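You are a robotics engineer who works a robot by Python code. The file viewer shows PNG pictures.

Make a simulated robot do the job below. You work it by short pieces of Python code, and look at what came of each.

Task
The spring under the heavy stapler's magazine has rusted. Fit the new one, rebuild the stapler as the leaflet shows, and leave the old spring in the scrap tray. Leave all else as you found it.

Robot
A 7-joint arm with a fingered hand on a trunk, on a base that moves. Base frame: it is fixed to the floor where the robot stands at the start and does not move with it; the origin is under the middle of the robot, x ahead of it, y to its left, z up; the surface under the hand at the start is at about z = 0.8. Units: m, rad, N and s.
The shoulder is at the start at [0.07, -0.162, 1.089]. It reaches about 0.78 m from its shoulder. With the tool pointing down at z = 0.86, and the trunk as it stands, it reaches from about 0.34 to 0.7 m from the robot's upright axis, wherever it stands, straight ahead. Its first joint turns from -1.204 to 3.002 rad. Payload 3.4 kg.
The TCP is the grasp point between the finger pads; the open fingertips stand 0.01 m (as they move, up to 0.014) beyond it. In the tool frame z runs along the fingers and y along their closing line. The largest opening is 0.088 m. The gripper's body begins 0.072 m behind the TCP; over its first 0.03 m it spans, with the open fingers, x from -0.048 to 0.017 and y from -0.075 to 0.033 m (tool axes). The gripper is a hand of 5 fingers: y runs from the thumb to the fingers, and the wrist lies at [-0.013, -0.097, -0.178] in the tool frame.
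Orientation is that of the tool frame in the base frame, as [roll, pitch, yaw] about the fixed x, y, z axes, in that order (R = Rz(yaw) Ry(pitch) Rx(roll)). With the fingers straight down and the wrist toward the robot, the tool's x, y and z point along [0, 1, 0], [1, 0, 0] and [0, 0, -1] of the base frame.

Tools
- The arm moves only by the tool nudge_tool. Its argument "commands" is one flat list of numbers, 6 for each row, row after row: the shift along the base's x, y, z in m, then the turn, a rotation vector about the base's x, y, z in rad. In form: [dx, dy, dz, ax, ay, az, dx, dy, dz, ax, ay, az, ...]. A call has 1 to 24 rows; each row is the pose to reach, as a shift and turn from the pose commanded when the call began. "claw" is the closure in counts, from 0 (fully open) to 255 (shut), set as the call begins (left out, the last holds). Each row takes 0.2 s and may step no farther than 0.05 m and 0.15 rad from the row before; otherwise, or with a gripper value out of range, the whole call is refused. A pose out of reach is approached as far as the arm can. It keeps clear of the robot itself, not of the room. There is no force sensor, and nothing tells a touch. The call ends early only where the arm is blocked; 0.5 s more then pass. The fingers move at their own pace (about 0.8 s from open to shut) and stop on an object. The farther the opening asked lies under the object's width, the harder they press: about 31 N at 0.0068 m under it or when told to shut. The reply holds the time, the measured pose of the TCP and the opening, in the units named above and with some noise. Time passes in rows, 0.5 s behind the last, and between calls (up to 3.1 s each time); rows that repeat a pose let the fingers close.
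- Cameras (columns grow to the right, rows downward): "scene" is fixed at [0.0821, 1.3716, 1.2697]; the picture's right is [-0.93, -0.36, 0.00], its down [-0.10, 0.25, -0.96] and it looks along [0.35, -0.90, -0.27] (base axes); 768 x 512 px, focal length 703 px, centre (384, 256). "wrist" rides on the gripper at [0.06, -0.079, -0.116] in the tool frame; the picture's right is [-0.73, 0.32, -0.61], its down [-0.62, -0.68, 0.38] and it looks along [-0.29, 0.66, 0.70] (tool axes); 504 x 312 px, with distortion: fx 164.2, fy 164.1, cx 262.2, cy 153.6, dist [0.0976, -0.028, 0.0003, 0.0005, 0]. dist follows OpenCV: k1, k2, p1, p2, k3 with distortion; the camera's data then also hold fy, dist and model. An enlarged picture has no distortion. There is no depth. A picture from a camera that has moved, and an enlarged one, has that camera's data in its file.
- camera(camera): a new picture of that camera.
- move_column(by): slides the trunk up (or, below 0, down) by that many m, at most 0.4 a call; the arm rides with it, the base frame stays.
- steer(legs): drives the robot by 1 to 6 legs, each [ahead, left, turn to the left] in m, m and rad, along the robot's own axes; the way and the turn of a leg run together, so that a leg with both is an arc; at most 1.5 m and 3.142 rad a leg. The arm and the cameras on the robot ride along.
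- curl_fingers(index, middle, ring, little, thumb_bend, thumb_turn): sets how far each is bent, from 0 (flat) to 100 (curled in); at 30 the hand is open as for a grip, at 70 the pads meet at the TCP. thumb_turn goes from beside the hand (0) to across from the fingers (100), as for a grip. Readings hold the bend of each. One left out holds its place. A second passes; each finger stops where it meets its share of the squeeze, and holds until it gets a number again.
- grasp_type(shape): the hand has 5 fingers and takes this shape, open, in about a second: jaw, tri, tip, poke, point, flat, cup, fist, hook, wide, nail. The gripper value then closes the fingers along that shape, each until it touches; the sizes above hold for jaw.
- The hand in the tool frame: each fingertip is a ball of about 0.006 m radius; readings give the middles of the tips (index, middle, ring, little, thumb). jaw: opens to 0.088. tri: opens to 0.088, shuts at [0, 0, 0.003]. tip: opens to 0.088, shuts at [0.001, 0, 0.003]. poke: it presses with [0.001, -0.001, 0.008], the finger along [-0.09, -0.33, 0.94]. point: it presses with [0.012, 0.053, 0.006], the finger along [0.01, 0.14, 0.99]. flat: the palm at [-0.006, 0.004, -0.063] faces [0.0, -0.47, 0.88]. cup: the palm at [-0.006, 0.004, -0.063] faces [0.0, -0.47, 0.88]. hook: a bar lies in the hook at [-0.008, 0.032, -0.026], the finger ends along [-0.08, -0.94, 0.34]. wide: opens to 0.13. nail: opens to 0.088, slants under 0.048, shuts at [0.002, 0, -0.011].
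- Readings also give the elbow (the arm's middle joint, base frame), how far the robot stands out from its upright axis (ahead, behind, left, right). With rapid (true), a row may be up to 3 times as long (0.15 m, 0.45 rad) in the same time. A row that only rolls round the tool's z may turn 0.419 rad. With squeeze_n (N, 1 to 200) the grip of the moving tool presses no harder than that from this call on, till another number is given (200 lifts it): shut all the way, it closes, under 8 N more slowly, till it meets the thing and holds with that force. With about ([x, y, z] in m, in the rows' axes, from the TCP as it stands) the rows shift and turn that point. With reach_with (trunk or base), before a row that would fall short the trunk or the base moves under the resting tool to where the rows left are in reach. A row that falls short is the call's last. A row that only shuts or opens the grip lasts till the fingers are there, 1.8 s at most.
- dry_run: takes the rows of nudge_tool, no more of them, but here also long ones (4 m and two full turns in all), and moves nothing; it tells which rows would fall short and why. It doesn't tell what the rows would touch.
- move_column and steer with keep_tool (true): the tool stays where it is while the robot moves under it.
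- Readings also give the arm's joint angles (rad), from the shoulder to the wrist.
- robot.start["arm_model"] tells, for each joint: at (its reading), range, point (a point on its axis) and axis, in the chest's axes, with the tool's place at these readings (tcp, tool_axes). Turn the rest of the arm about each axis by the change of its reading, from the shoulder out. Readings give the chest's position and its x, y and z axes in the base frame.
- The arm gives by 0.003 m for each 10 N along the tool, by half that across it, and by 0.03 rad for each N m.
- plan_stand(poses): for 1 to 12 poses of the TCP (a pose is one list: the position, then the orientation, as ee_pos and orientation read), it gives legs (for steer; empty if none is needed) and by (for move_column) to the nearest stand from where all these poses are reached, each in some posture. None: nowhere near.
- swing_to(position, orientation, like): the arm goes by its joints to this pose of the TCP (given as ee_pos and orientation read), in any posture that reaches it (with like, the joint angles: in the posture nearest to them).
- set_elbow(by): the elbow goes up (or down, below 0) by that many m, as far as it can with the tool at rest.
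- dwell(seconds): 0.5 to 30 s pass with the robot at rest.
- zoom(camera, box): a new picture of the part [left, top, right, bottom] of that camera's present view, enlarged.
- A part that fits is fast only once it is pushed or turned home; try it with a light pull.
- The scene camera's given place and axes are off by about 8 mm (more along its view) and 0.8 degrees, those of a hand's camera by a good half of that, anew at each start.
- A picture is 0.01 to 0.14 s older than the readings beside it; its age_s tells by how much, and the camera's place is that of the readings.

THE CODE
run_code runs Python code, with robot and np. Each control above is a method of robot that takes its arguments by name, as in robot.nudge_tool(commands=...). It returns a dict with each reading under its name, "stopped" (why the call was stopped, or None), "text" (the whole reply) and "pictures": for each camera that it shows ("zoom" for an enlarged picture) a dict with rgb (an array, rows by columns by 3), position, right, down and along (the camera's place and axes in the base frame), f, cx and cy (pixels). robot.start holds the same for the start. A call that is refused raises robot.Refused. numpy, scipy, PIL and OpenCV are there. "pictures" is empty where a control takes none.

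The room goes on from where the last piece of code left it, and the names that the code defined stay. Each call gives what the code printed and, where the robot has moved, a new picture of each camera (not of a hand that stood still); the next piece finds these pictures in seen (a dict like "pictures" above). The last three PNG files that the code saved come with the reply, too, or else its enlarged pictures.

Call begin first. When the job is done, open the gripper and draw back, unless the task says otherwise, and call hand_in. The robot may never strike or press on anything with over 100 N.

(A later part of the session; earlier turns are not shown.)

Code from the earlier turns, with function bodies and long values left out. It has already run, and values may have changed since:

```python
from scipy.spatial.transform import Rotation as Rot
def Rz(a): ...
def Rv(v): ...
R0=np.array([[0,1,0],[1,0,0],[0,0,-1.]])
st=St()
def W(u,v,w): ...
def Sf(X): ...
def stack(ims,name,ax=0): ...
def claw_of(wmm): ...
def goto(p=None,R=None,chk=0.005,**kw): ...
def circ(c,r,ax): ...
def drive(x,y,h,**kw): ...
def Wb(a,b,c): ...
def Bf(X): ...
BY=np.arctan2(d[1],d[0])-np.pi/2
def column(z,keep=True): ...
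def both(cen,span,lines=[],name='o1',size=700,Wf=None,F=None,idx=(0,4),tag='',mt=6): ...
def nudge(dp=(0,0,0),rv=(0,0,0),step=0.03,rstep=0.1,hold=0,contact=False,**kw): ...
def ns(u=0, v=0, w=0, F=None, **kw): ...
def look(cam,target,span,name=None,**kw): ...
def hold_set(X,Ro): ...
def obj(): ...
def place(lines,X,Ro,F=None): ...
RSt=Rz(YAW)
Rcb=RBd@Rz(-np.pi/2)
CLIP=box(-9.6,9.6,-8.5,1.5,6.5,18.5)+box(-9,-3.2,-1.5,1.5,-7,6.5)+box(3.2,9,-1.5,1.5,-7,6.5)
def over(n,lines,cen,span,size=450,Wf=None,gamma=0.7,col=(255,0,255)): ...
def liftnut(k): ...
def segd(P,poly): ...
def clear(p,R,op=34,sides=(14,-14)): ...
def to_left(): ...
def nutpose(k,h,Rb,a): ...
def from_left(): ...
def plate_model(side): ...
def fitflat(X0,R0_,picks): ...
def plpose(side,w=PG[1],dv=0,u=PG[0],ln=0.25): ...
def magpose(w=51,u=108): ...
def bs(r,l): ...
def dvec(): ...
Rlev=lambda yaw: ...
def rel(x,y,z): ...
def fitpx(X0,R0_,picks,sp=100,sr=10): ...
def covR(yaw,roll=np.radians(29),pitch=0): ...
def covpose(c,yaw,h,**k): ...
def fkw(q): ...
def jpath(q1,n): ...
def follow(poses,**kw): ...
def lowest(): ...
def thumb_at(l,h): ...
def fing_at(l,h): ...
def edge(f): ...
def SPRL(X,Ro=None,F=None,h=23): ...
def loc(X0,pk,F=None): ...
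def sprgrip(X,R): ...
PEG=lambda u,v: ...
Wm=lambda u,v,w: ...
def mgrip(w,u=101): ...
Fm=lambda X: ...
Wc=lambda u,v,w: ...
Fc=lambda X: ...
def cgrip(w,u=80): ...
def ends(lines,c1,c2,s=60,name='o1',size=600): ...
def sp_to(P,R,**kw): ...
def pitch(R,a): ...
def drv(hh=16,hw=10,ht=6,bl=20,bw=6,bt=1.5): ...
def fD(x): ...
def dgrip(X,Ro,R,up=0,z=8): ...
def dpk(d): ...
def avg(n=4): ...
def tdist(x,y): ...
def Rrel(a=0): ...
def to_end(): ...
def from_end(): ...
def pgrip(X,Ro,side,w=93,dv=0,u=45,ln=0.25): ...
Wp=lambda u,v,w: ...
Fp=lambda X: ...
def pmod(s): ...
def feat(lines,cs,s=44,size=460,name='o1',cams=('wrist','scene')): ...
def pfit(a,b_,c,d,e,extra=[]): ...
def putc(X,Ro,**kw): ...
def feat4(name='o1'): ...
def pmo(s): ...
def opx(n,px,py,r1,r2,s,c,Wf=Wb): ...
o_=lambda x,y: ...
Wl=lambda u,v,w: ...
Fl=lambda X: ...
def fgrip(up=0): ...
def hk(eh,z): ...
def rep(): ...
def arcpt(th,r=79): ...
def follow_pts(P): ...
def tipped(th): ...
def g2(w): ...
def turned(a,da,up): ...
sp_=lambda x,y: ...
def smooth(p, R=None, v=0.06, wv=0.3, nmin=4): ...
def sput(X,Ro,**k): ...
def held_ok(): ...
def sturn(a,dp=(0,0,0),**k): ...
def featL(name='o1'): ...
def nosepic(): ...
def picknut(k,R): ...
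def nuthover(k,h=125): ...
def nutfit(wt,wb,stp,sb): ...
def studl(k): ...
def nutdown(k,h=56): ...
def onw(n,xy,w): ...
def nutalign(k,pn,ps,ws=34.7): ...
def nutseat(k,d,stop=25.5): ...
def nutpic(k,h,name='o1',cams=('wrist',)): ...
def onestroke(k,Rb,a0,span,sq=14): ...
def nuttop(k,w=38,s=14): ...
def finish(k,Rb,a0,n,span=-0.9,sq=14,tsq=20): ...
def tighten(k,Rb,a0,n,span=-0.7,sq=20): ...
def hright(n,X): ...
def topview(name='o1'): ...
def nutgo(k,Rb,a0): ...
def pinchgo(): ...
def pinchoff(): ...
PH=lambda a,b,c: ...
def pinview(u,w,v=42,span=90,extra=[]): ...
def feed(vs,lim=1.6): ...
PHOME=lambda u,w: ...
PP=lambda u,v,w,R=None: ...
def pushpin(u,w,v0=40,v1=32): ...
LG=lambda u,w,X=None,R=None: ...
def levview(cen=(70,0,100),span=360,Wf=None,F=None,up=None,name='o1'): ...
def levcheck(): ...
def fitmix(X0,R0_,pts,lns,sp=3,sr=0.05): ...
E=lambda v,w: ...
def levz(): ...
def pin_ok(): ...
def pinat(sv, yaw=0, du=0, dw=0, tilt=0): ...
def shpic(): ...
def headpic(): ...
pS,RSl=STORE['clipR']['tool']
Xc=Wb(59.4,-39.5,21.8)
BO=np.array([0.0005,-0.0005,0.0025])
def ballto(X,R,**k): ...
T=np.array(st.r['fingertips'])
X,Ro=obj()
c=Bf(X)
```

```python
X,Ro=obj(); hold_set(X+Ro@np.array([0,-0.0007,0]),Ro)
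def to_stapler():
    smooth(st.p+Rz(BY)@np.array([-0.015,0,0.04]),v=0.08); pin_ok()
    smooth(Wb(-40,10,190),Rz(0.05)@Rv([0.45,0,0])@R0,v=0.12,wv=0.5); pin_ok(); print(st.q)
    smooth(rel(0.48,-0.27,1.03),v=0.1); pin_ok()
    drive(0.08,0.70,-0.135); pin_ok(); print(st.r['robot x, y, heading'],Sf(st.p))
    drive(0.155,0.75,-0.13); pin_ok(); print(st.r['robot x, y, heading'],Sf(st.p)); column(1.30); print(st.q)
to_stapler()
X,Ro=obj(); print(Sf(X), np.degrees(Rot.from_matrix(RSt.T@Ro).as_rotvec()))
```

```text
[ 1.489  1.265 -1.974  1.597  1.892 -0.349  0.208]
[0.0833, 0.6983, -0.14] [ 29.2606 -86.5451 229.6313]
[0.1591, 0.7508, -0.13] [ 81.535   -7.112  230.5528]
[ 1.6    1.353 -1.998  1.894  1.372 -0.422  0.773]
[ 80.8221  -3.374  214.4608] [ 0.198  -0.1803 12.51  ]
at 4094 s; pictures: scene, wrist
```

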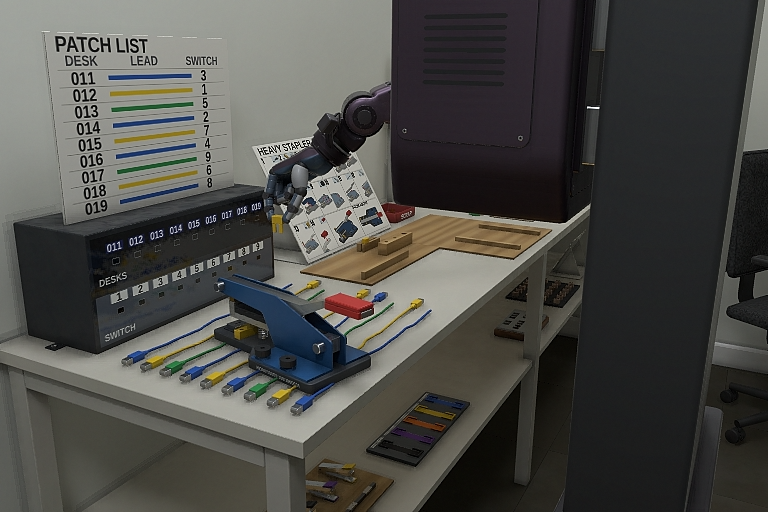

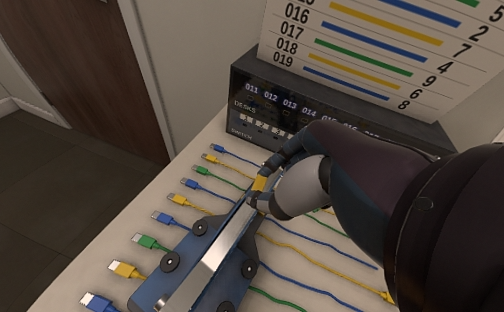

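```python
sput(W(40,-35,155),RSt,v=0.08); print(st.q)
def clipview(span=50,dz=6,extra=[],size=900):
    X,Ro=obj(); c=Sf(X); print('clip',c.round(2),np.degrees(Rot.from_matrix(RSt.T@Ro).as_rotvec()).round(2),'dev',(st.dev@RSt*1000).round(1),'tips',(np.array(st.r['fingertips'])[[0,4]]*1000).round(1).tolist())
    both((c[0],c[1],c[2]+dz),span,place(CLIP,X,Ro)+extra,size=size,mt=10,idx=(),tag='_c')
clipview()
```

```text
[ 1.286  1.452 -1.913  2.021  0.518 -0.389  1.621]
clip [ 38.9  -36.17 154.75] [ 0.03 -0.06 -0.07] dev [-1.5 -1.6 -0.3] tips [[0.7, 14.2, 3.2], [-0.9, -13.1, 1.9]]
at 4096 s; pictures: scene, wrist, o1.png
```

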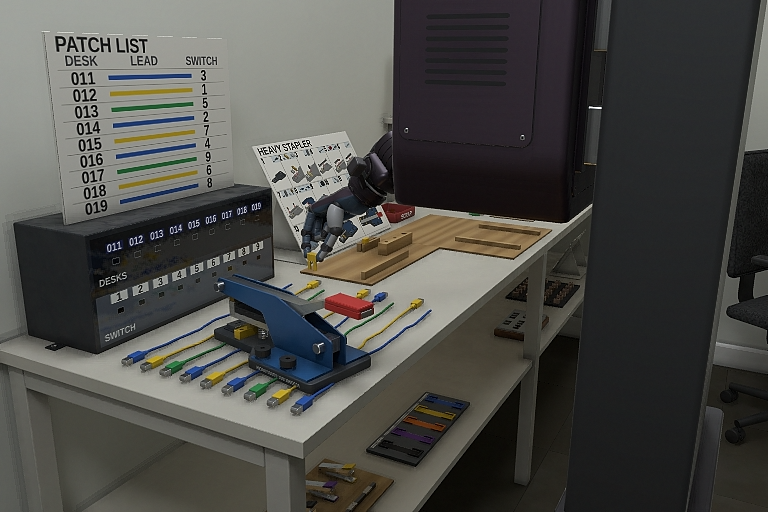

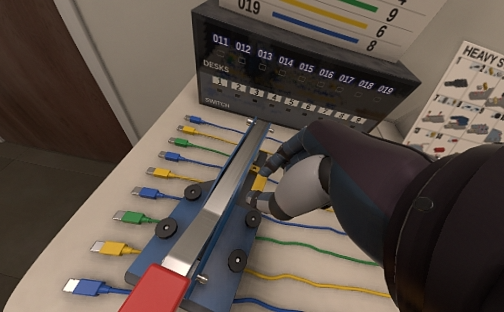

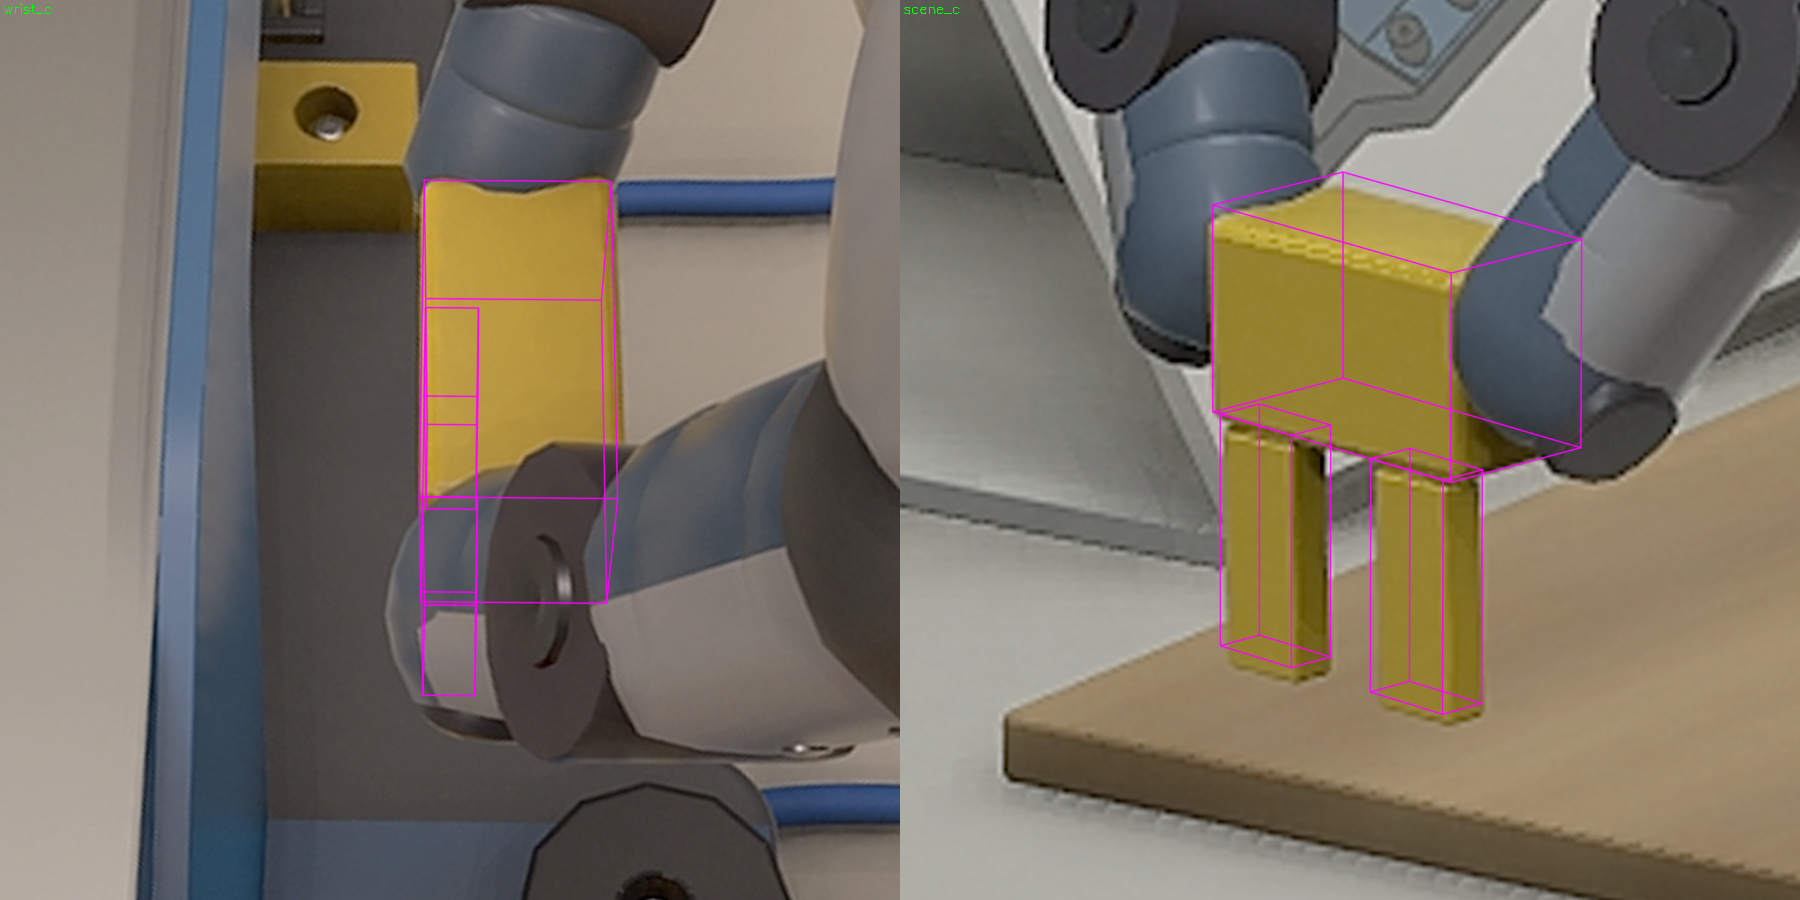

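```python
X,Ro=obj(); hold_set(X+Ro@np.array([0,-0.0001,-0.0006]),Ro)
sput(W(0,-55,130),RSt,v=0.08); sput(W(-32,-42,85),RSt,v=0.06); pin_ok(); sput(W(-32.6,-25,70),RSt,v=0.03); pin_ok(); print(st.q)
RP=PHOME(-32.6,53.6)+circ((-32.6,-16.9,53.6),4.2,'v')+circ((-32.6,-21.8,53.6),4,'v')
clipview(60,0,RP)
```

```text
[ 0.883  1.377 -1.864  2.042 -0.328 -0.478  2.342]
clip [-32.69 -24.68  70.21] [-0.05  0.14 -0.06] dev [-0.2  0.9  0.6] tips [[0.7, 14.2, 3.2], [-0.8, -12.9, 2.4]]
at 4101 s; pictures: scene, wrist, o1.png
```

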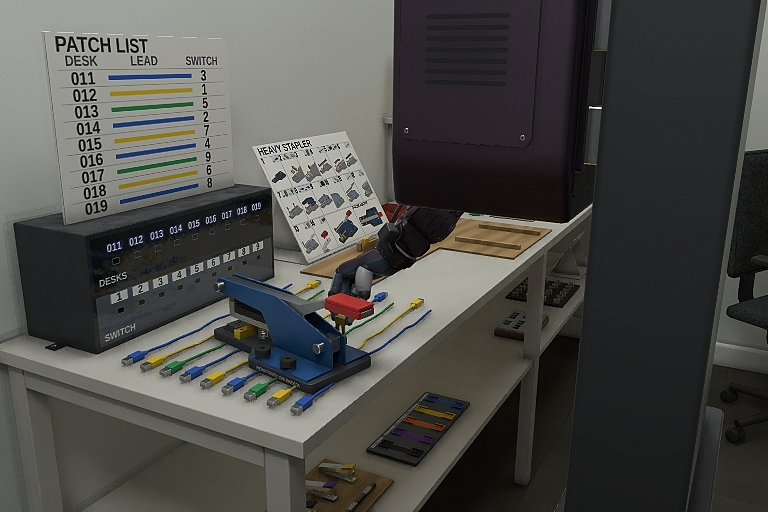

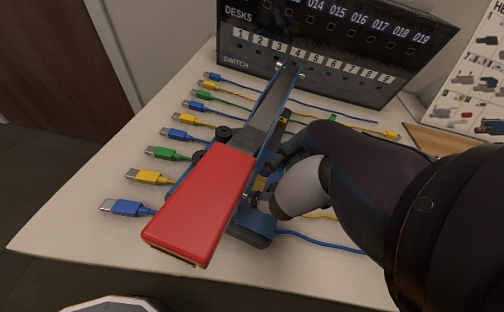

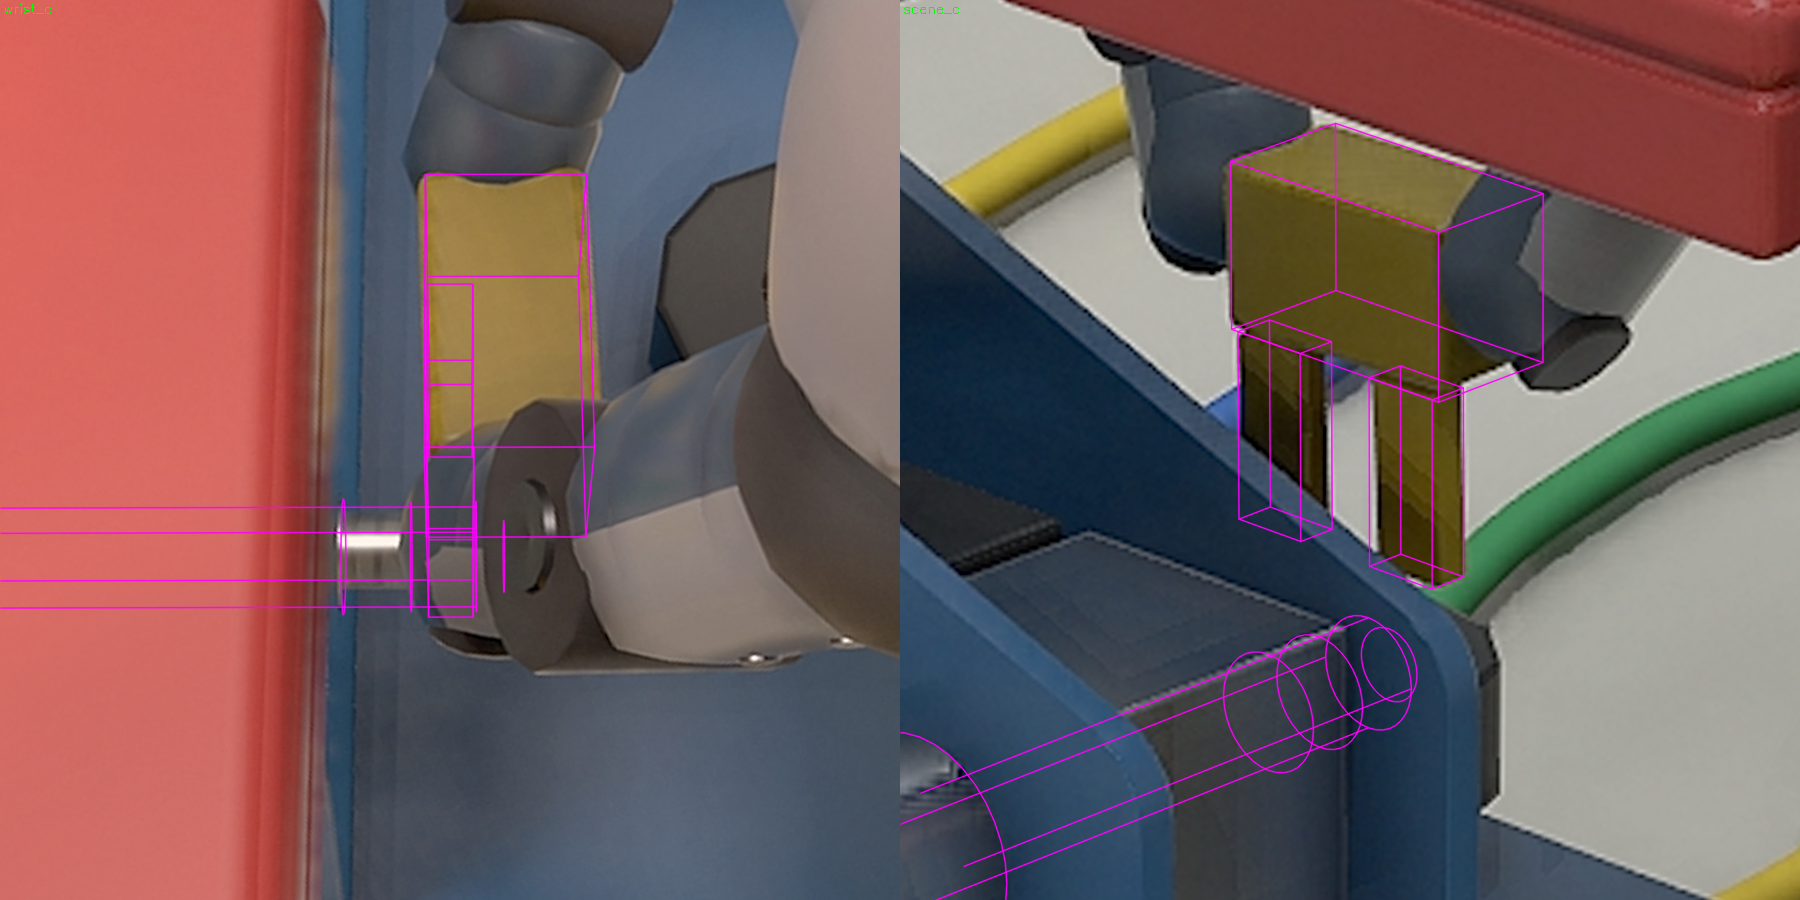

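```python
X,Ro=obj(); hold_set(X,Rz(np.radians(2.0))@Ro)
sput(W(-32.2,-22,67),RSt,v=0.02); putc(W(-32.2,-19.7,65.5),RSt,step=0.001,hold=2); pin_ok()
clipview(50,0,RP)
```

```text
clip [-32.2 -19.7  65.5] [ 0.  0. -0.] dev [0.1 0.9 0.2] tips [[0.7, 14.2, 3.2], [-0.8, -12.9, 2.4]]
at 4104 s; pictures: scene, wrist, o1.png
```

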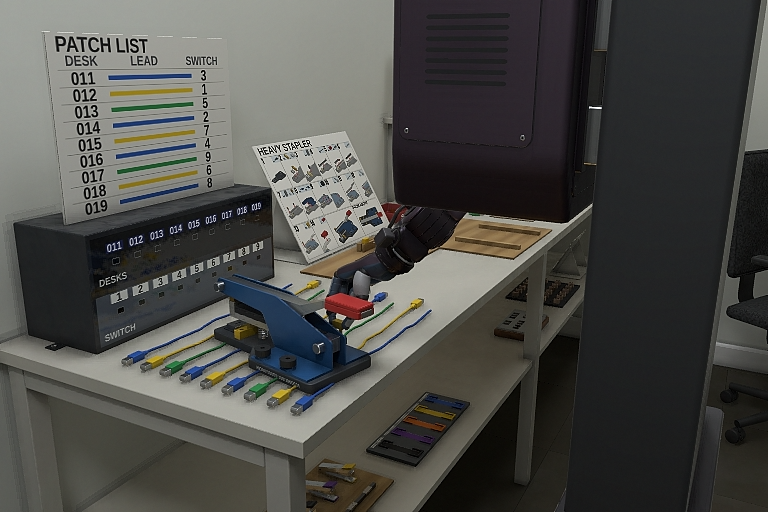

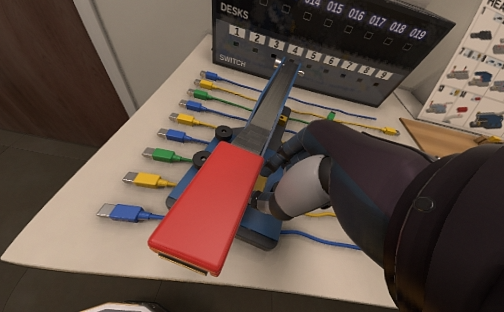

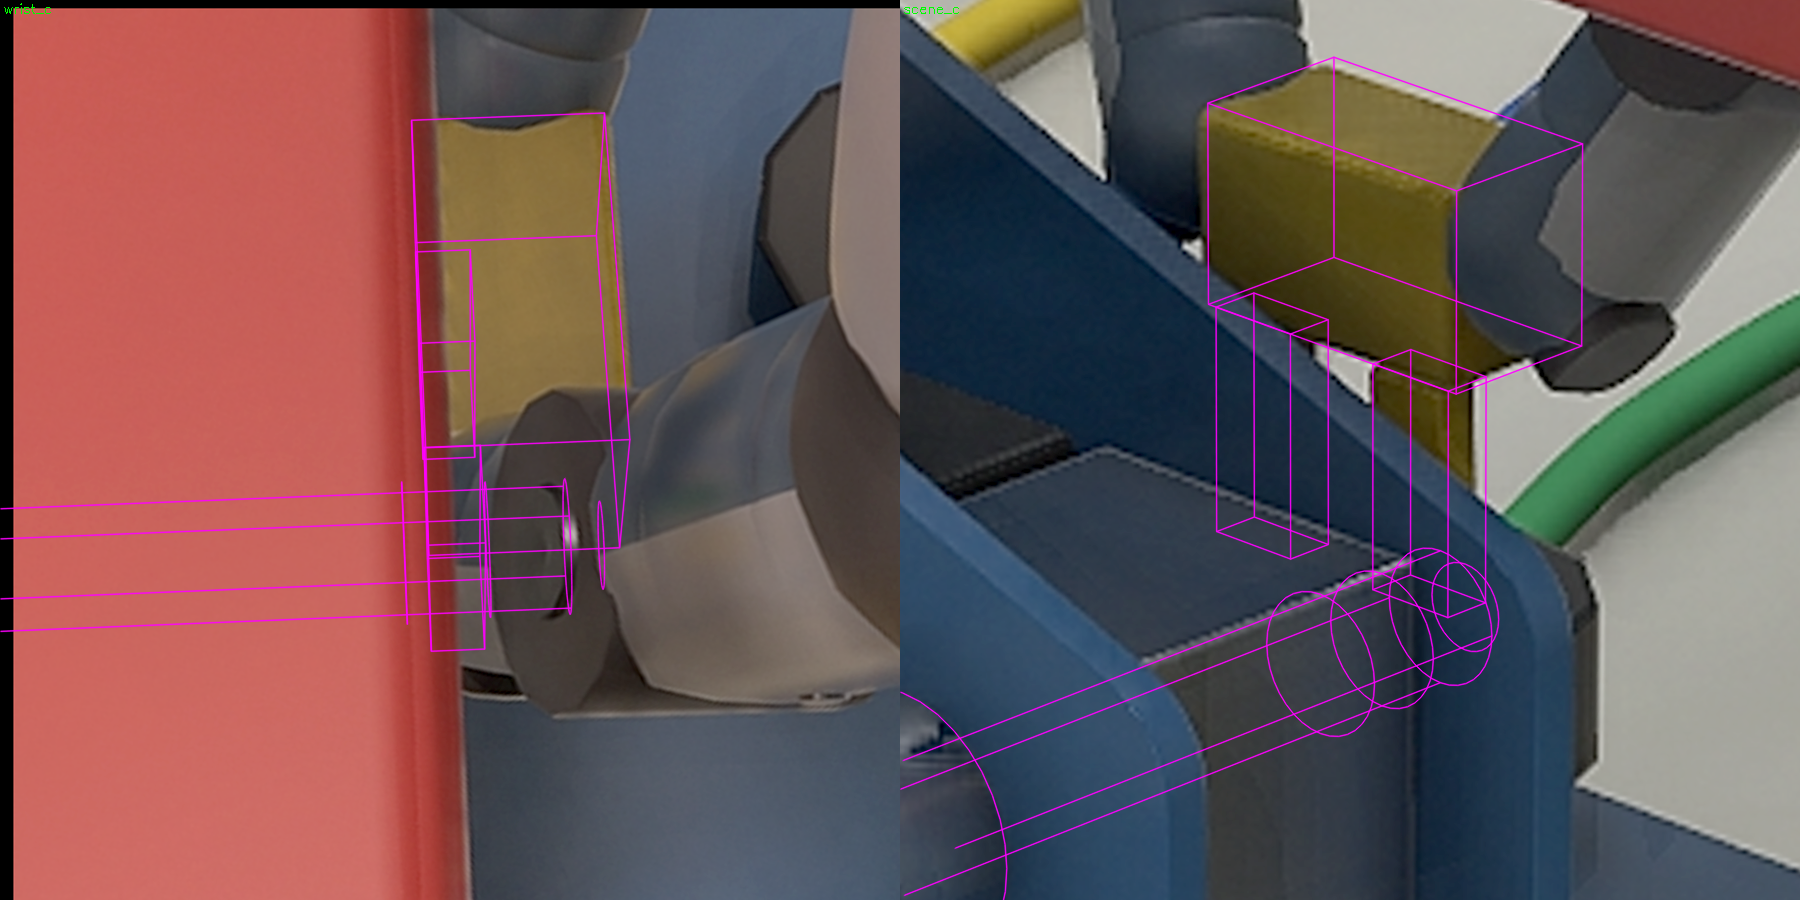

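```python
def clipdown(u,v,ws,lim=1.6):
    for w in ws:
        putc(W(u,v,w),RSt,step=0.001,hold=2); d=st.dev@RSt*1000; t=np.array(st.r['fingertips'])[[0,4]]*1000
        print(w,d.round(1),t.round(1).tolist()); pin_ok()
        if d[2]>lim: break
clipdown(-32.3,-20.0,[64,62.5,61,59.5])
clipview(50,0,RP)
```

```text
64 [1.2 0.7 1.2] [[0.7, 14.2, 3.2], [-0.8, -12.9, 2.4]]
62.5 [-0.2 -0.  -0. ] [[0.9, 11.8, 3.3], [0.1, -12.1, 1.8]]
61 [-0.7  0.2  1.5] [[0.7, 11.4, 1.8], [1.7, -11.8, 1.6]]
59.5 [-0.1  0.1  0.7] [[1.0, 9.9, 1.5], [0.5, -10.1, 1.6]]
clip [-32.3 -20.   59.5] [ 0. -0.  0.] dev [-0.1  0.1  0.7] tips [[1.0, 9.9, 1.5], [0.5, -10.1, 1.6]]
at 4107 s; pictures: scene, wrist, o1.png
```

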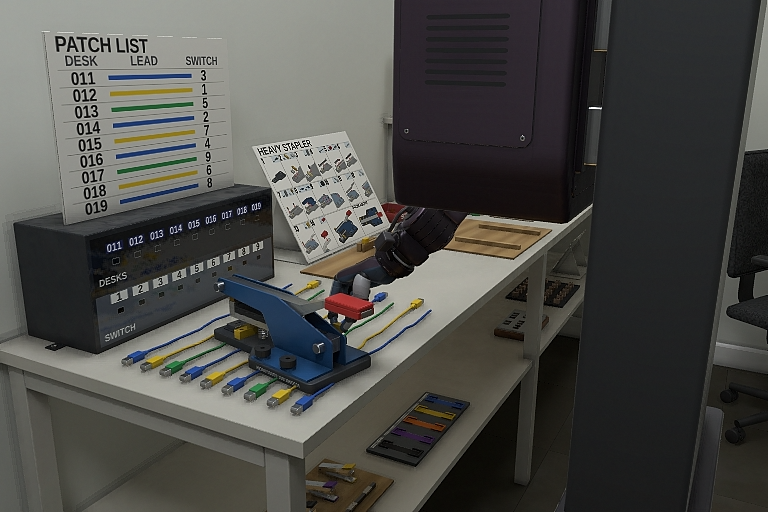

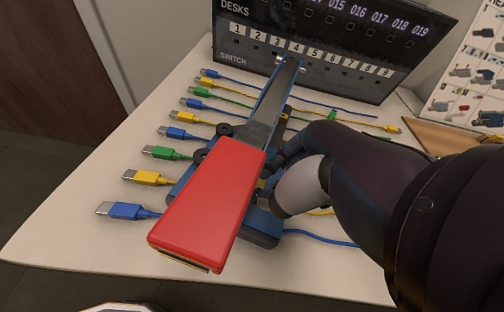

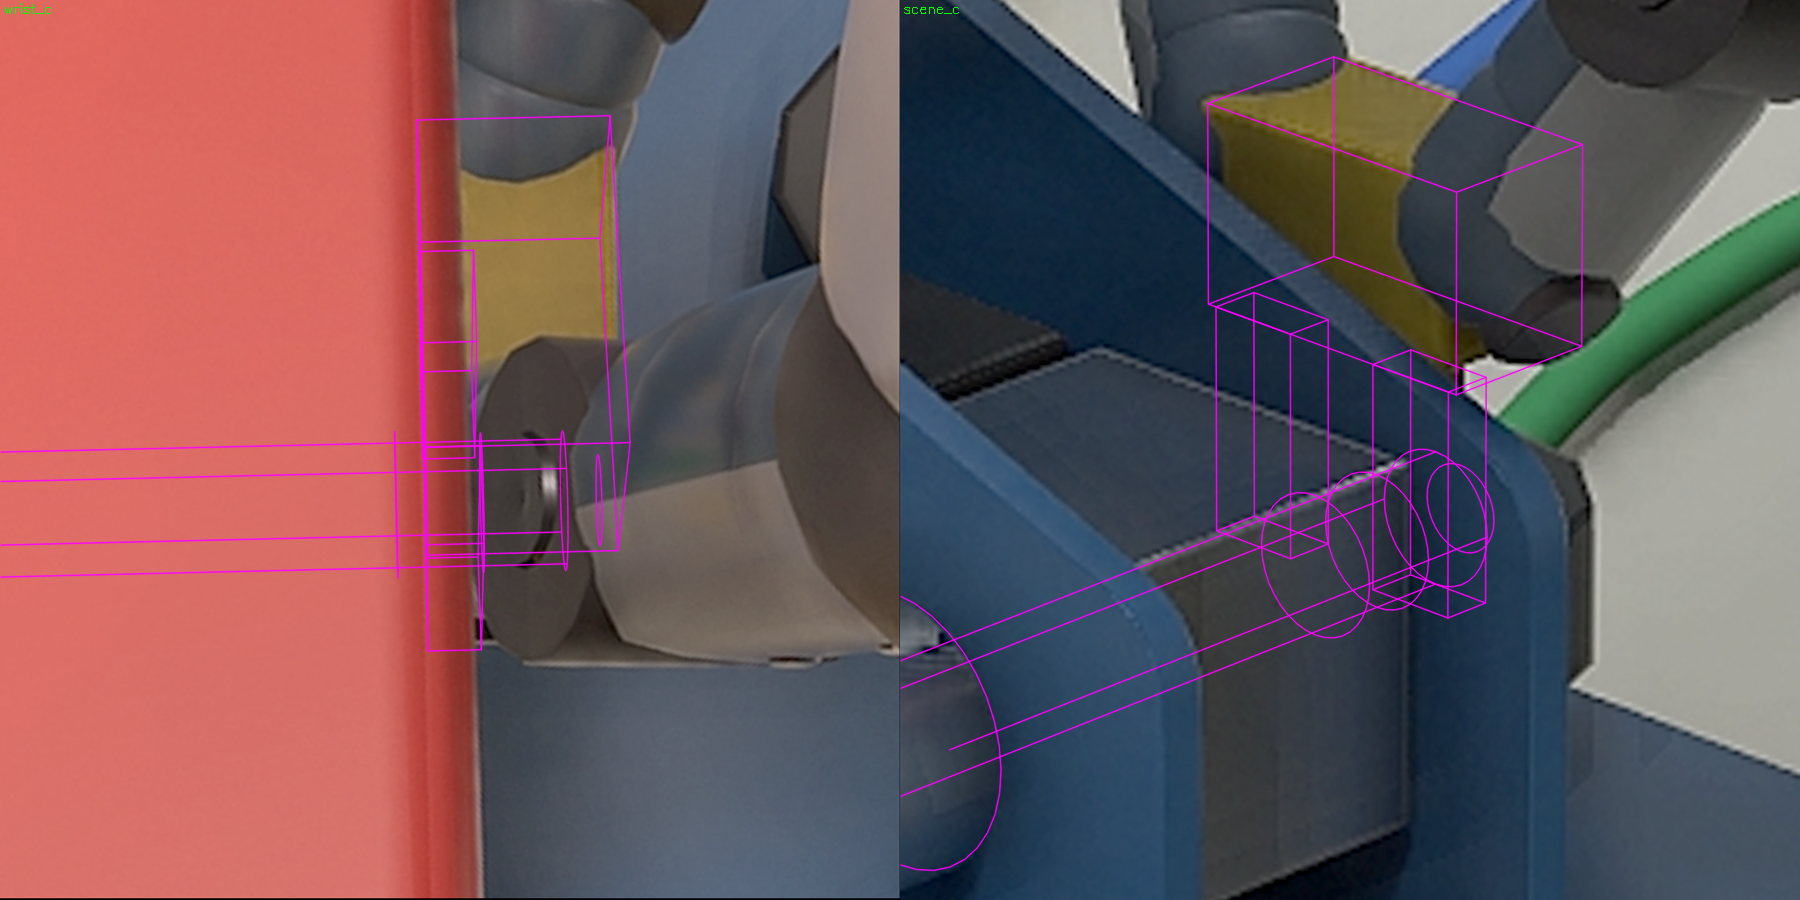

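```python
def clipdown(u,v,ws,lim=1.8,**kw):
    for w in ws:
        putc(W(u,v,w),RSt,step=0.001,hold=1,**kw); d=st.dev@RSt*1000; t=np.array(st.r['fingertips'])[[0,4]]*1000
        print(w,d.round(1),t.round(1).tolist())
        if d[2]>lim or t[0,1]-t[1,1]<15: break
clipdown(-32.3,-20.0,[58,56.5],squeeze_n=6)
clipview(50,0,RP)
```

```text
58 [ 0.4  0.8 -0.5] [[1.0, 9.9, 1.5], [0.3, -10.5, 1.7]]
56.5 [-0.2  0.  -0.8] [[0.5, 11.3, 3.4], [0.4, -10.6, 2.9]]
clip [-32.3 -20.   56.5] [ 0. -0.  0.] dev [-0.2  0.  -0.8] tips [[0.5, 11.3, 3.4], [0.4, -10.6, 2.9]]
at 4109 s; pictures: scene, wrist, o1.png
```

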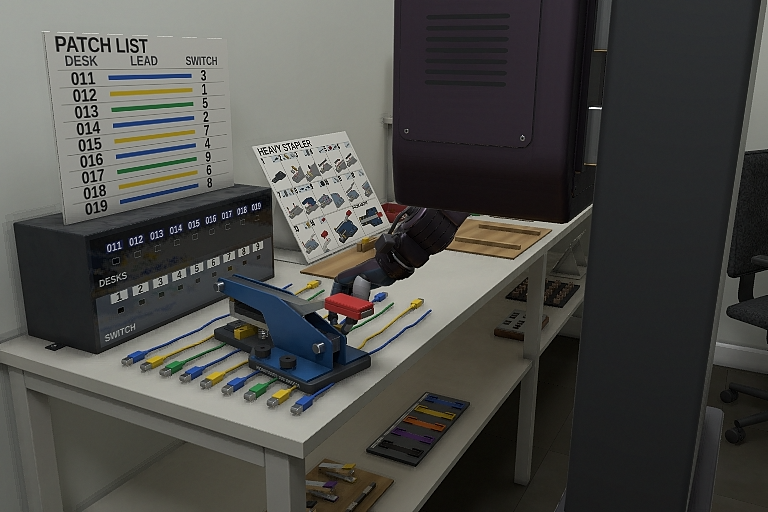

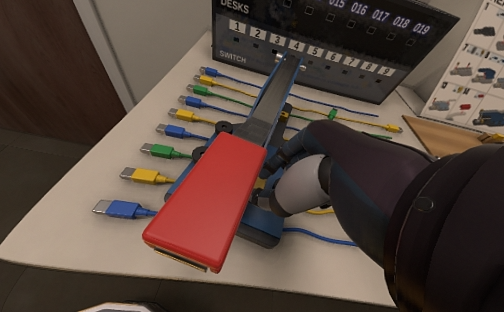

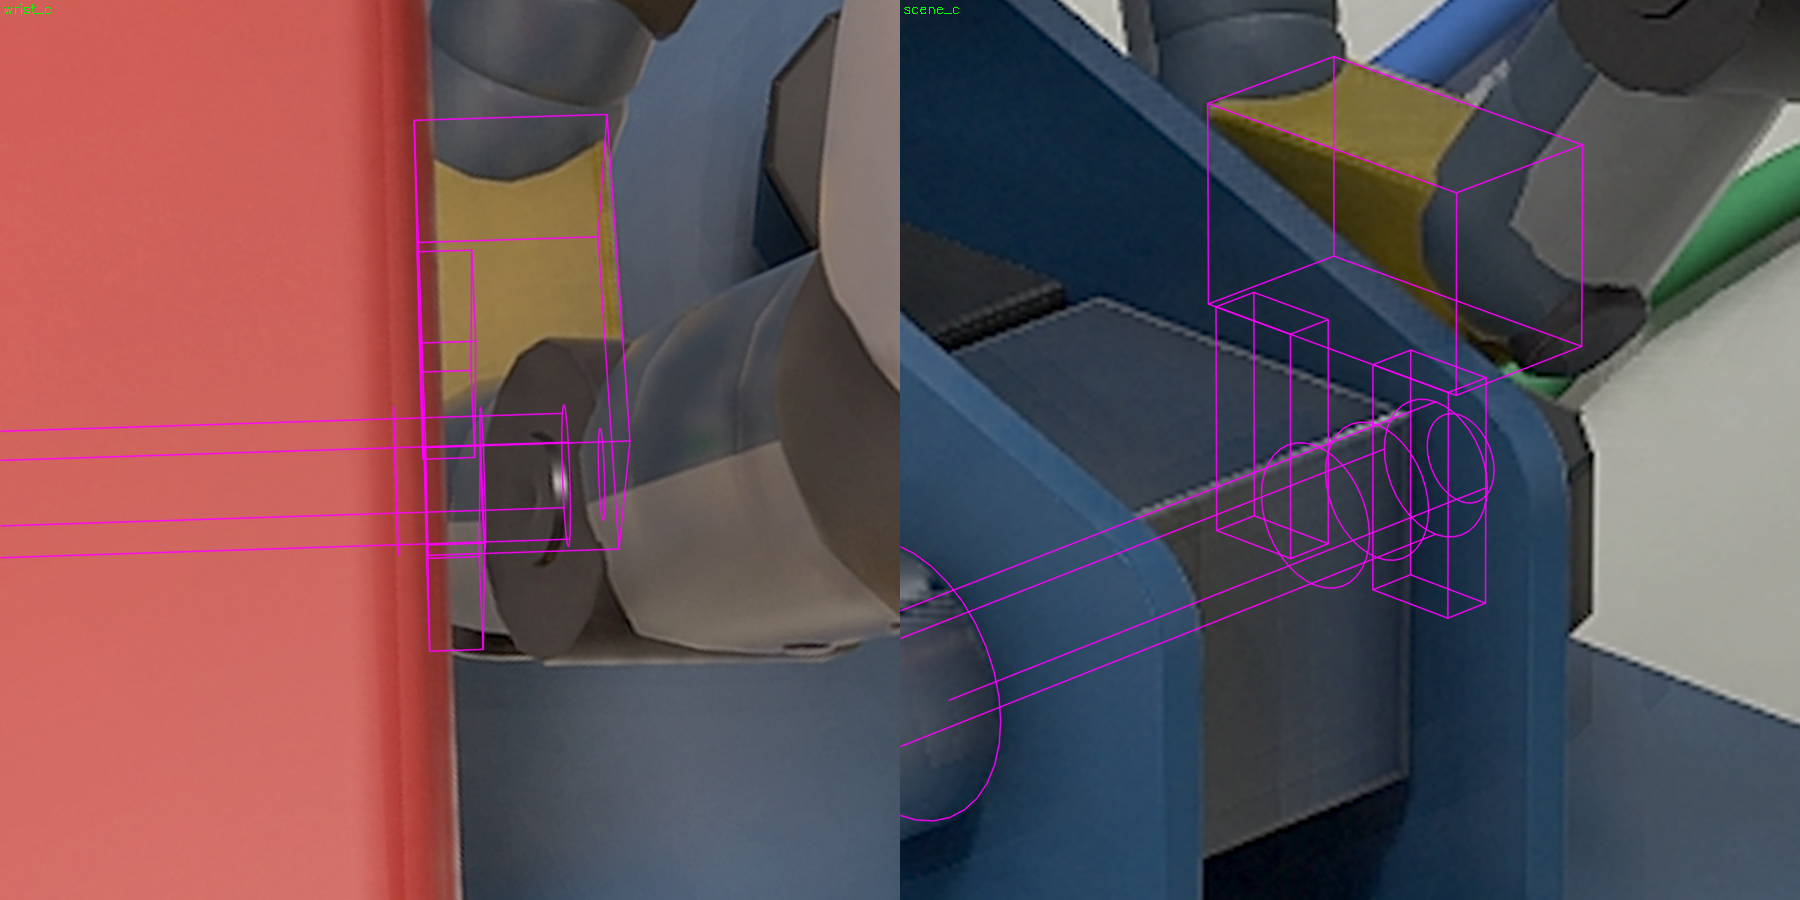

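```python
clipdown(-32.3,-19.9,[55,53.8,52.8,51.8],lim=1.5)
clipview(50,0,RP)
```

```text
55 [ 0.5 -0.2  1.6] [[0.5, 11.3, 3.4], [0.4, -10.6, 2.9]]
clip [-32.3 -19.9  55. ] [ 0. -0.  0.] dev [ 0.5 -0.2  1.6] tips [[0.5, 11.3, 3.4], [0.4, -10.6, 2.9]]
at 4110 s; pictures: scene, wrist, o1.png
```

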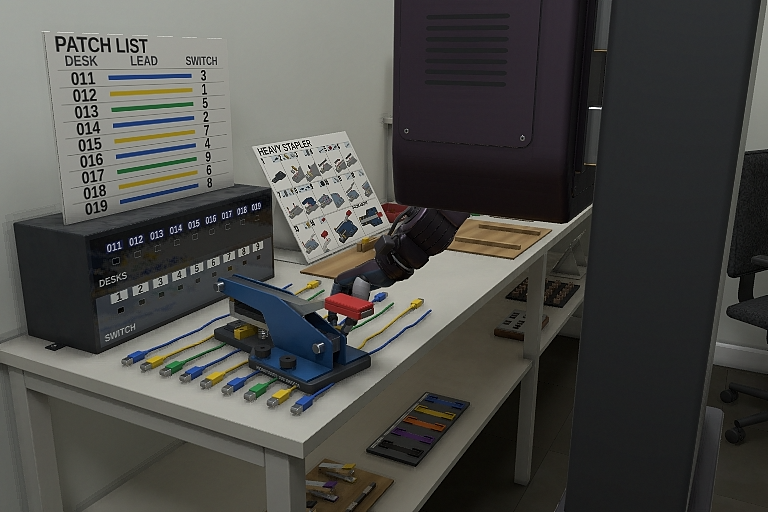

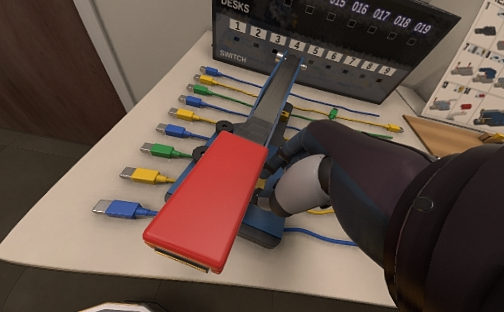

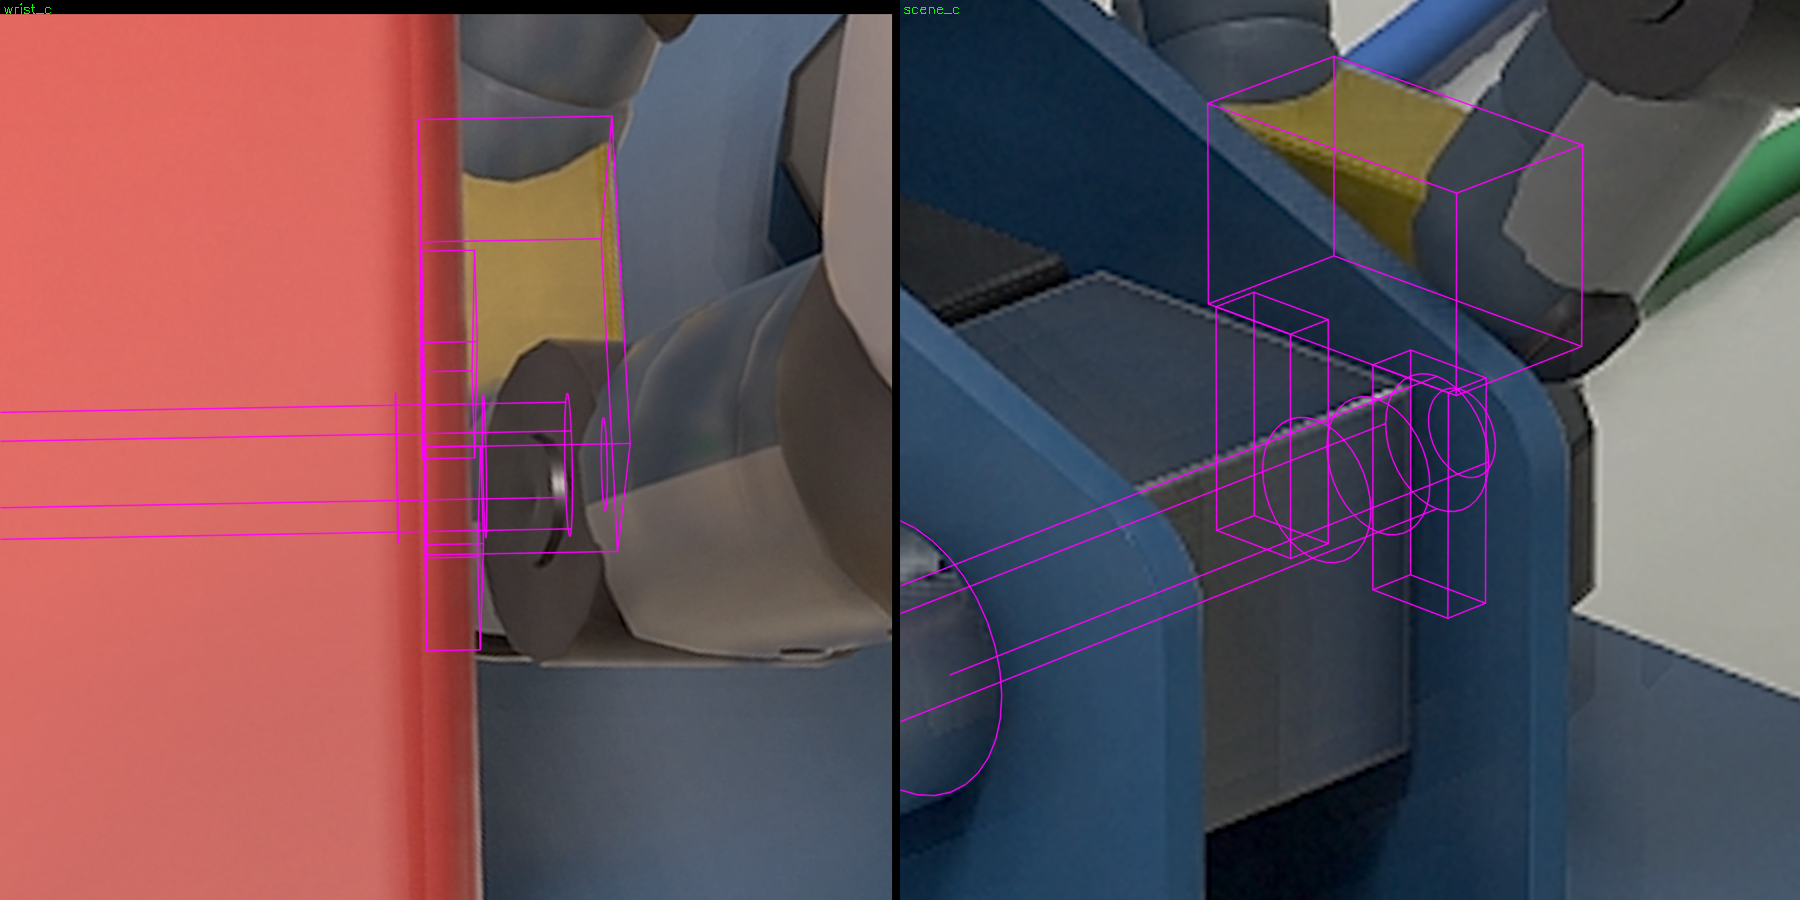

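```python
ims=[]
for w in [53.8,52.8,51.8]:
    clipdown(-32.3,-19.9,[w],lim=3)
    look('scene',W(-32,-20,64),0.04,'scene_k',w=600,h=600,savef=False); X,Ro=obj()
    ims.append(over('scene_k',place(CLIP,X,Ro),(-32,-20,64),38,600,W))
stack(ims,'o1',1)
```

```text
53.8 [-0.7  0.2  0. ] [[0.5, 11.3, 3.4], [0.4, -10.6, 2.9]]
52.8 [-0.4  0.2  0.7] [[0.5, 11.3, 3.4], [0.4, -10.6, 2.9]]
51.8 [-0.7  0.3 -0.1] [[0.7, 11.8, 1.8], [0.2, -11.3, 1.5]]
at 4112 s; pictures: scene, wrist, o1.png
```

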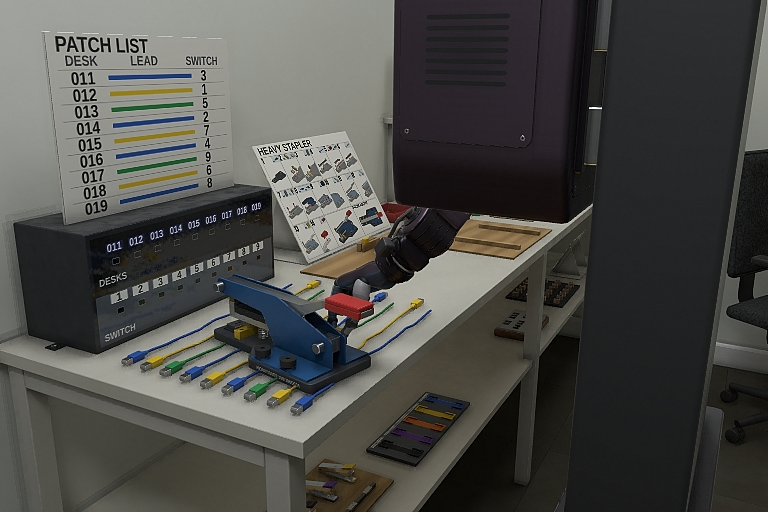

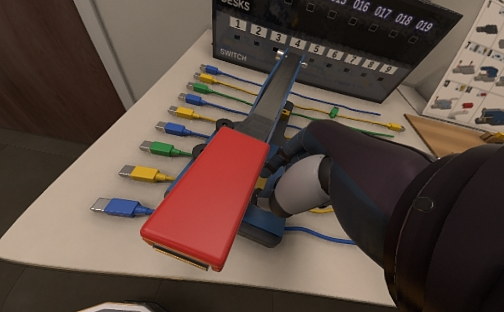

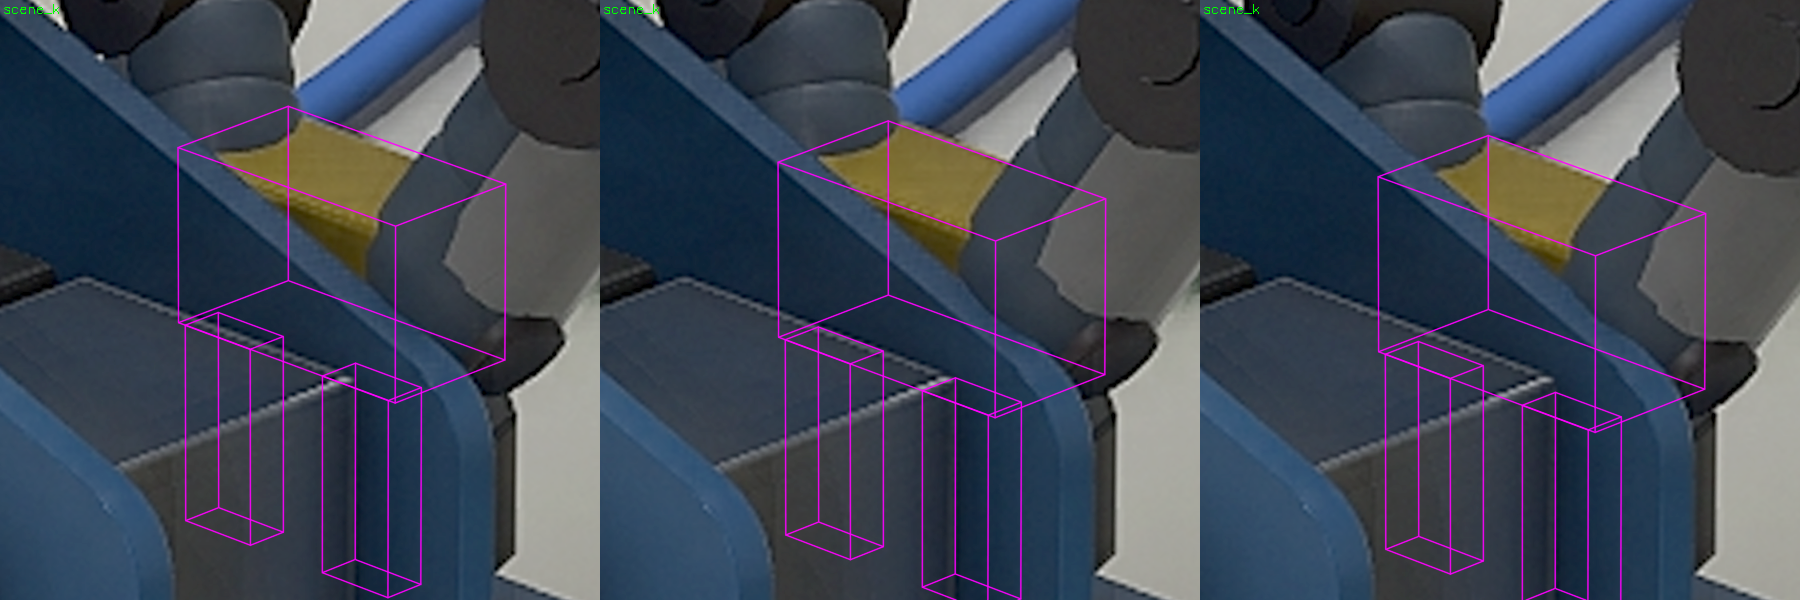

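```python
ims=[]
for w in [50.8,49.8]:
    clipdown(-32.3,-19.9,[w],lim=3)
    look('scene',W(-32,-20,64),0.04,'scene_k',w=600,h=600,savef=False); X,Ro=obj()
    ims.append(over('scene_k',place(CLIP,X,Ro),(-32,-20,64),38,600,W))
stack(ims,'o1',1)
```

```text
50.8 [-0.7  0.2  0.8] [[1.1, 11.2, 2.6], [0.2, -11.3, 1.5]]
49.8 [-0.8  0.1  1.7] [[1.1, 11.2, 2.6], [-0.5, -10.7, 3.1]]
at 4114 s; pictures: scene, wrist, o1.png
```

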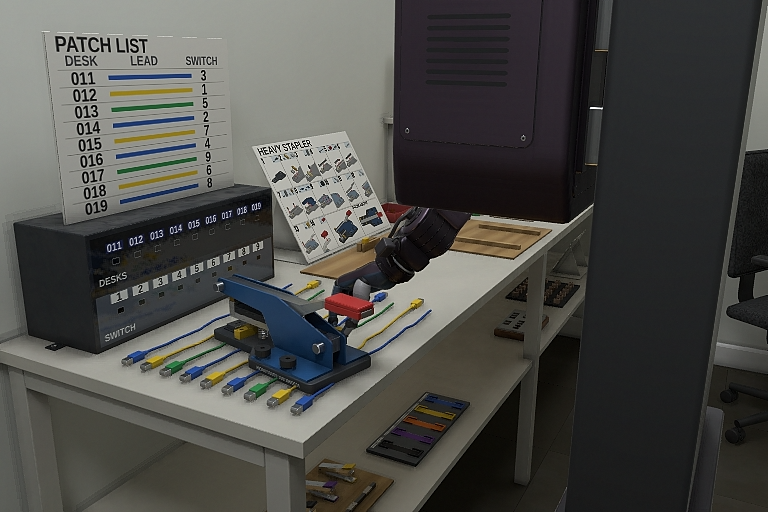

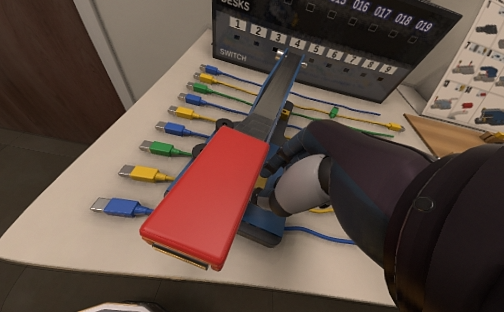

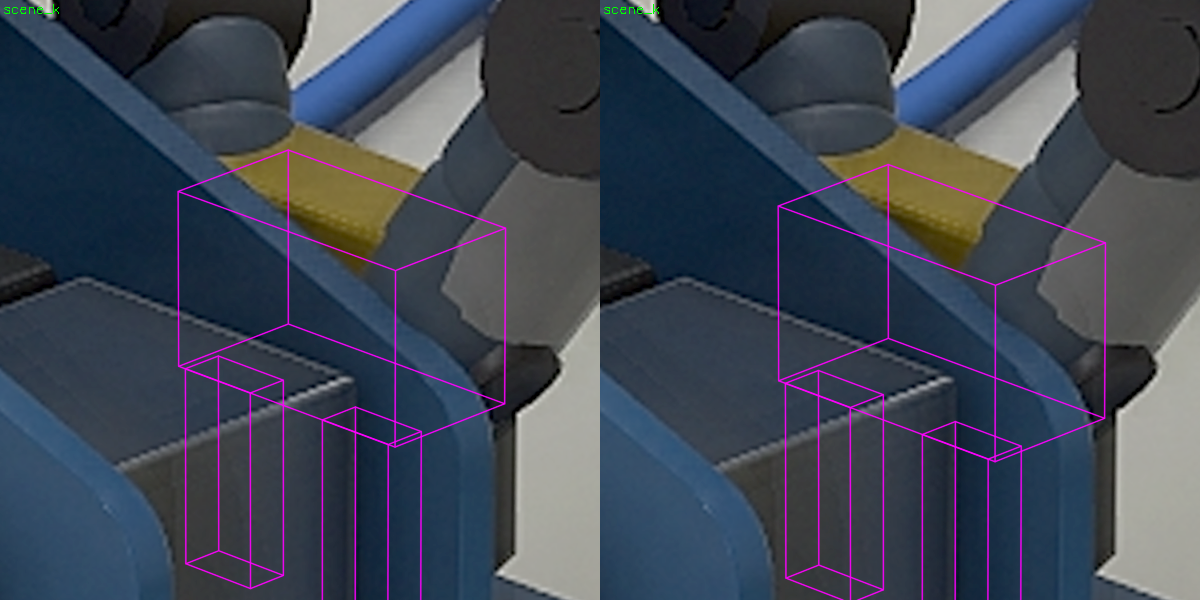

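```python
ims=[]
for w in [51.3,52.3,53.0]:
    clipdown(-32.3,-19.9,[w],lim=3)
    look('scene',W(-32,-20,64),0.04,'scene_k',w=600,h=600,savef=False)
    ims.append(over('scene_k',place(CLIP,W(-32.5,-19.5,53.3),RSt),(-32,-20,64),38,600,W))
stack(ims,'o1',1)
```

```text
51.3 [-0.8  0.1  0.4] [[1.1, 11.2, 2.6], [-0.5, -10.7, 3.1]]
52.3 [-0.7 -0.4 -0. ] [[0.1, 10.3, 3.4], [-0.5, -10.7, 3.1]]
53.0 [-0.6 -0.3 -0.4] [[0.1, 10.3, 3.4], [-0.5, -10.7, 3.1]]
at 4115 s; pictures: scene, wrist, o1.png
```

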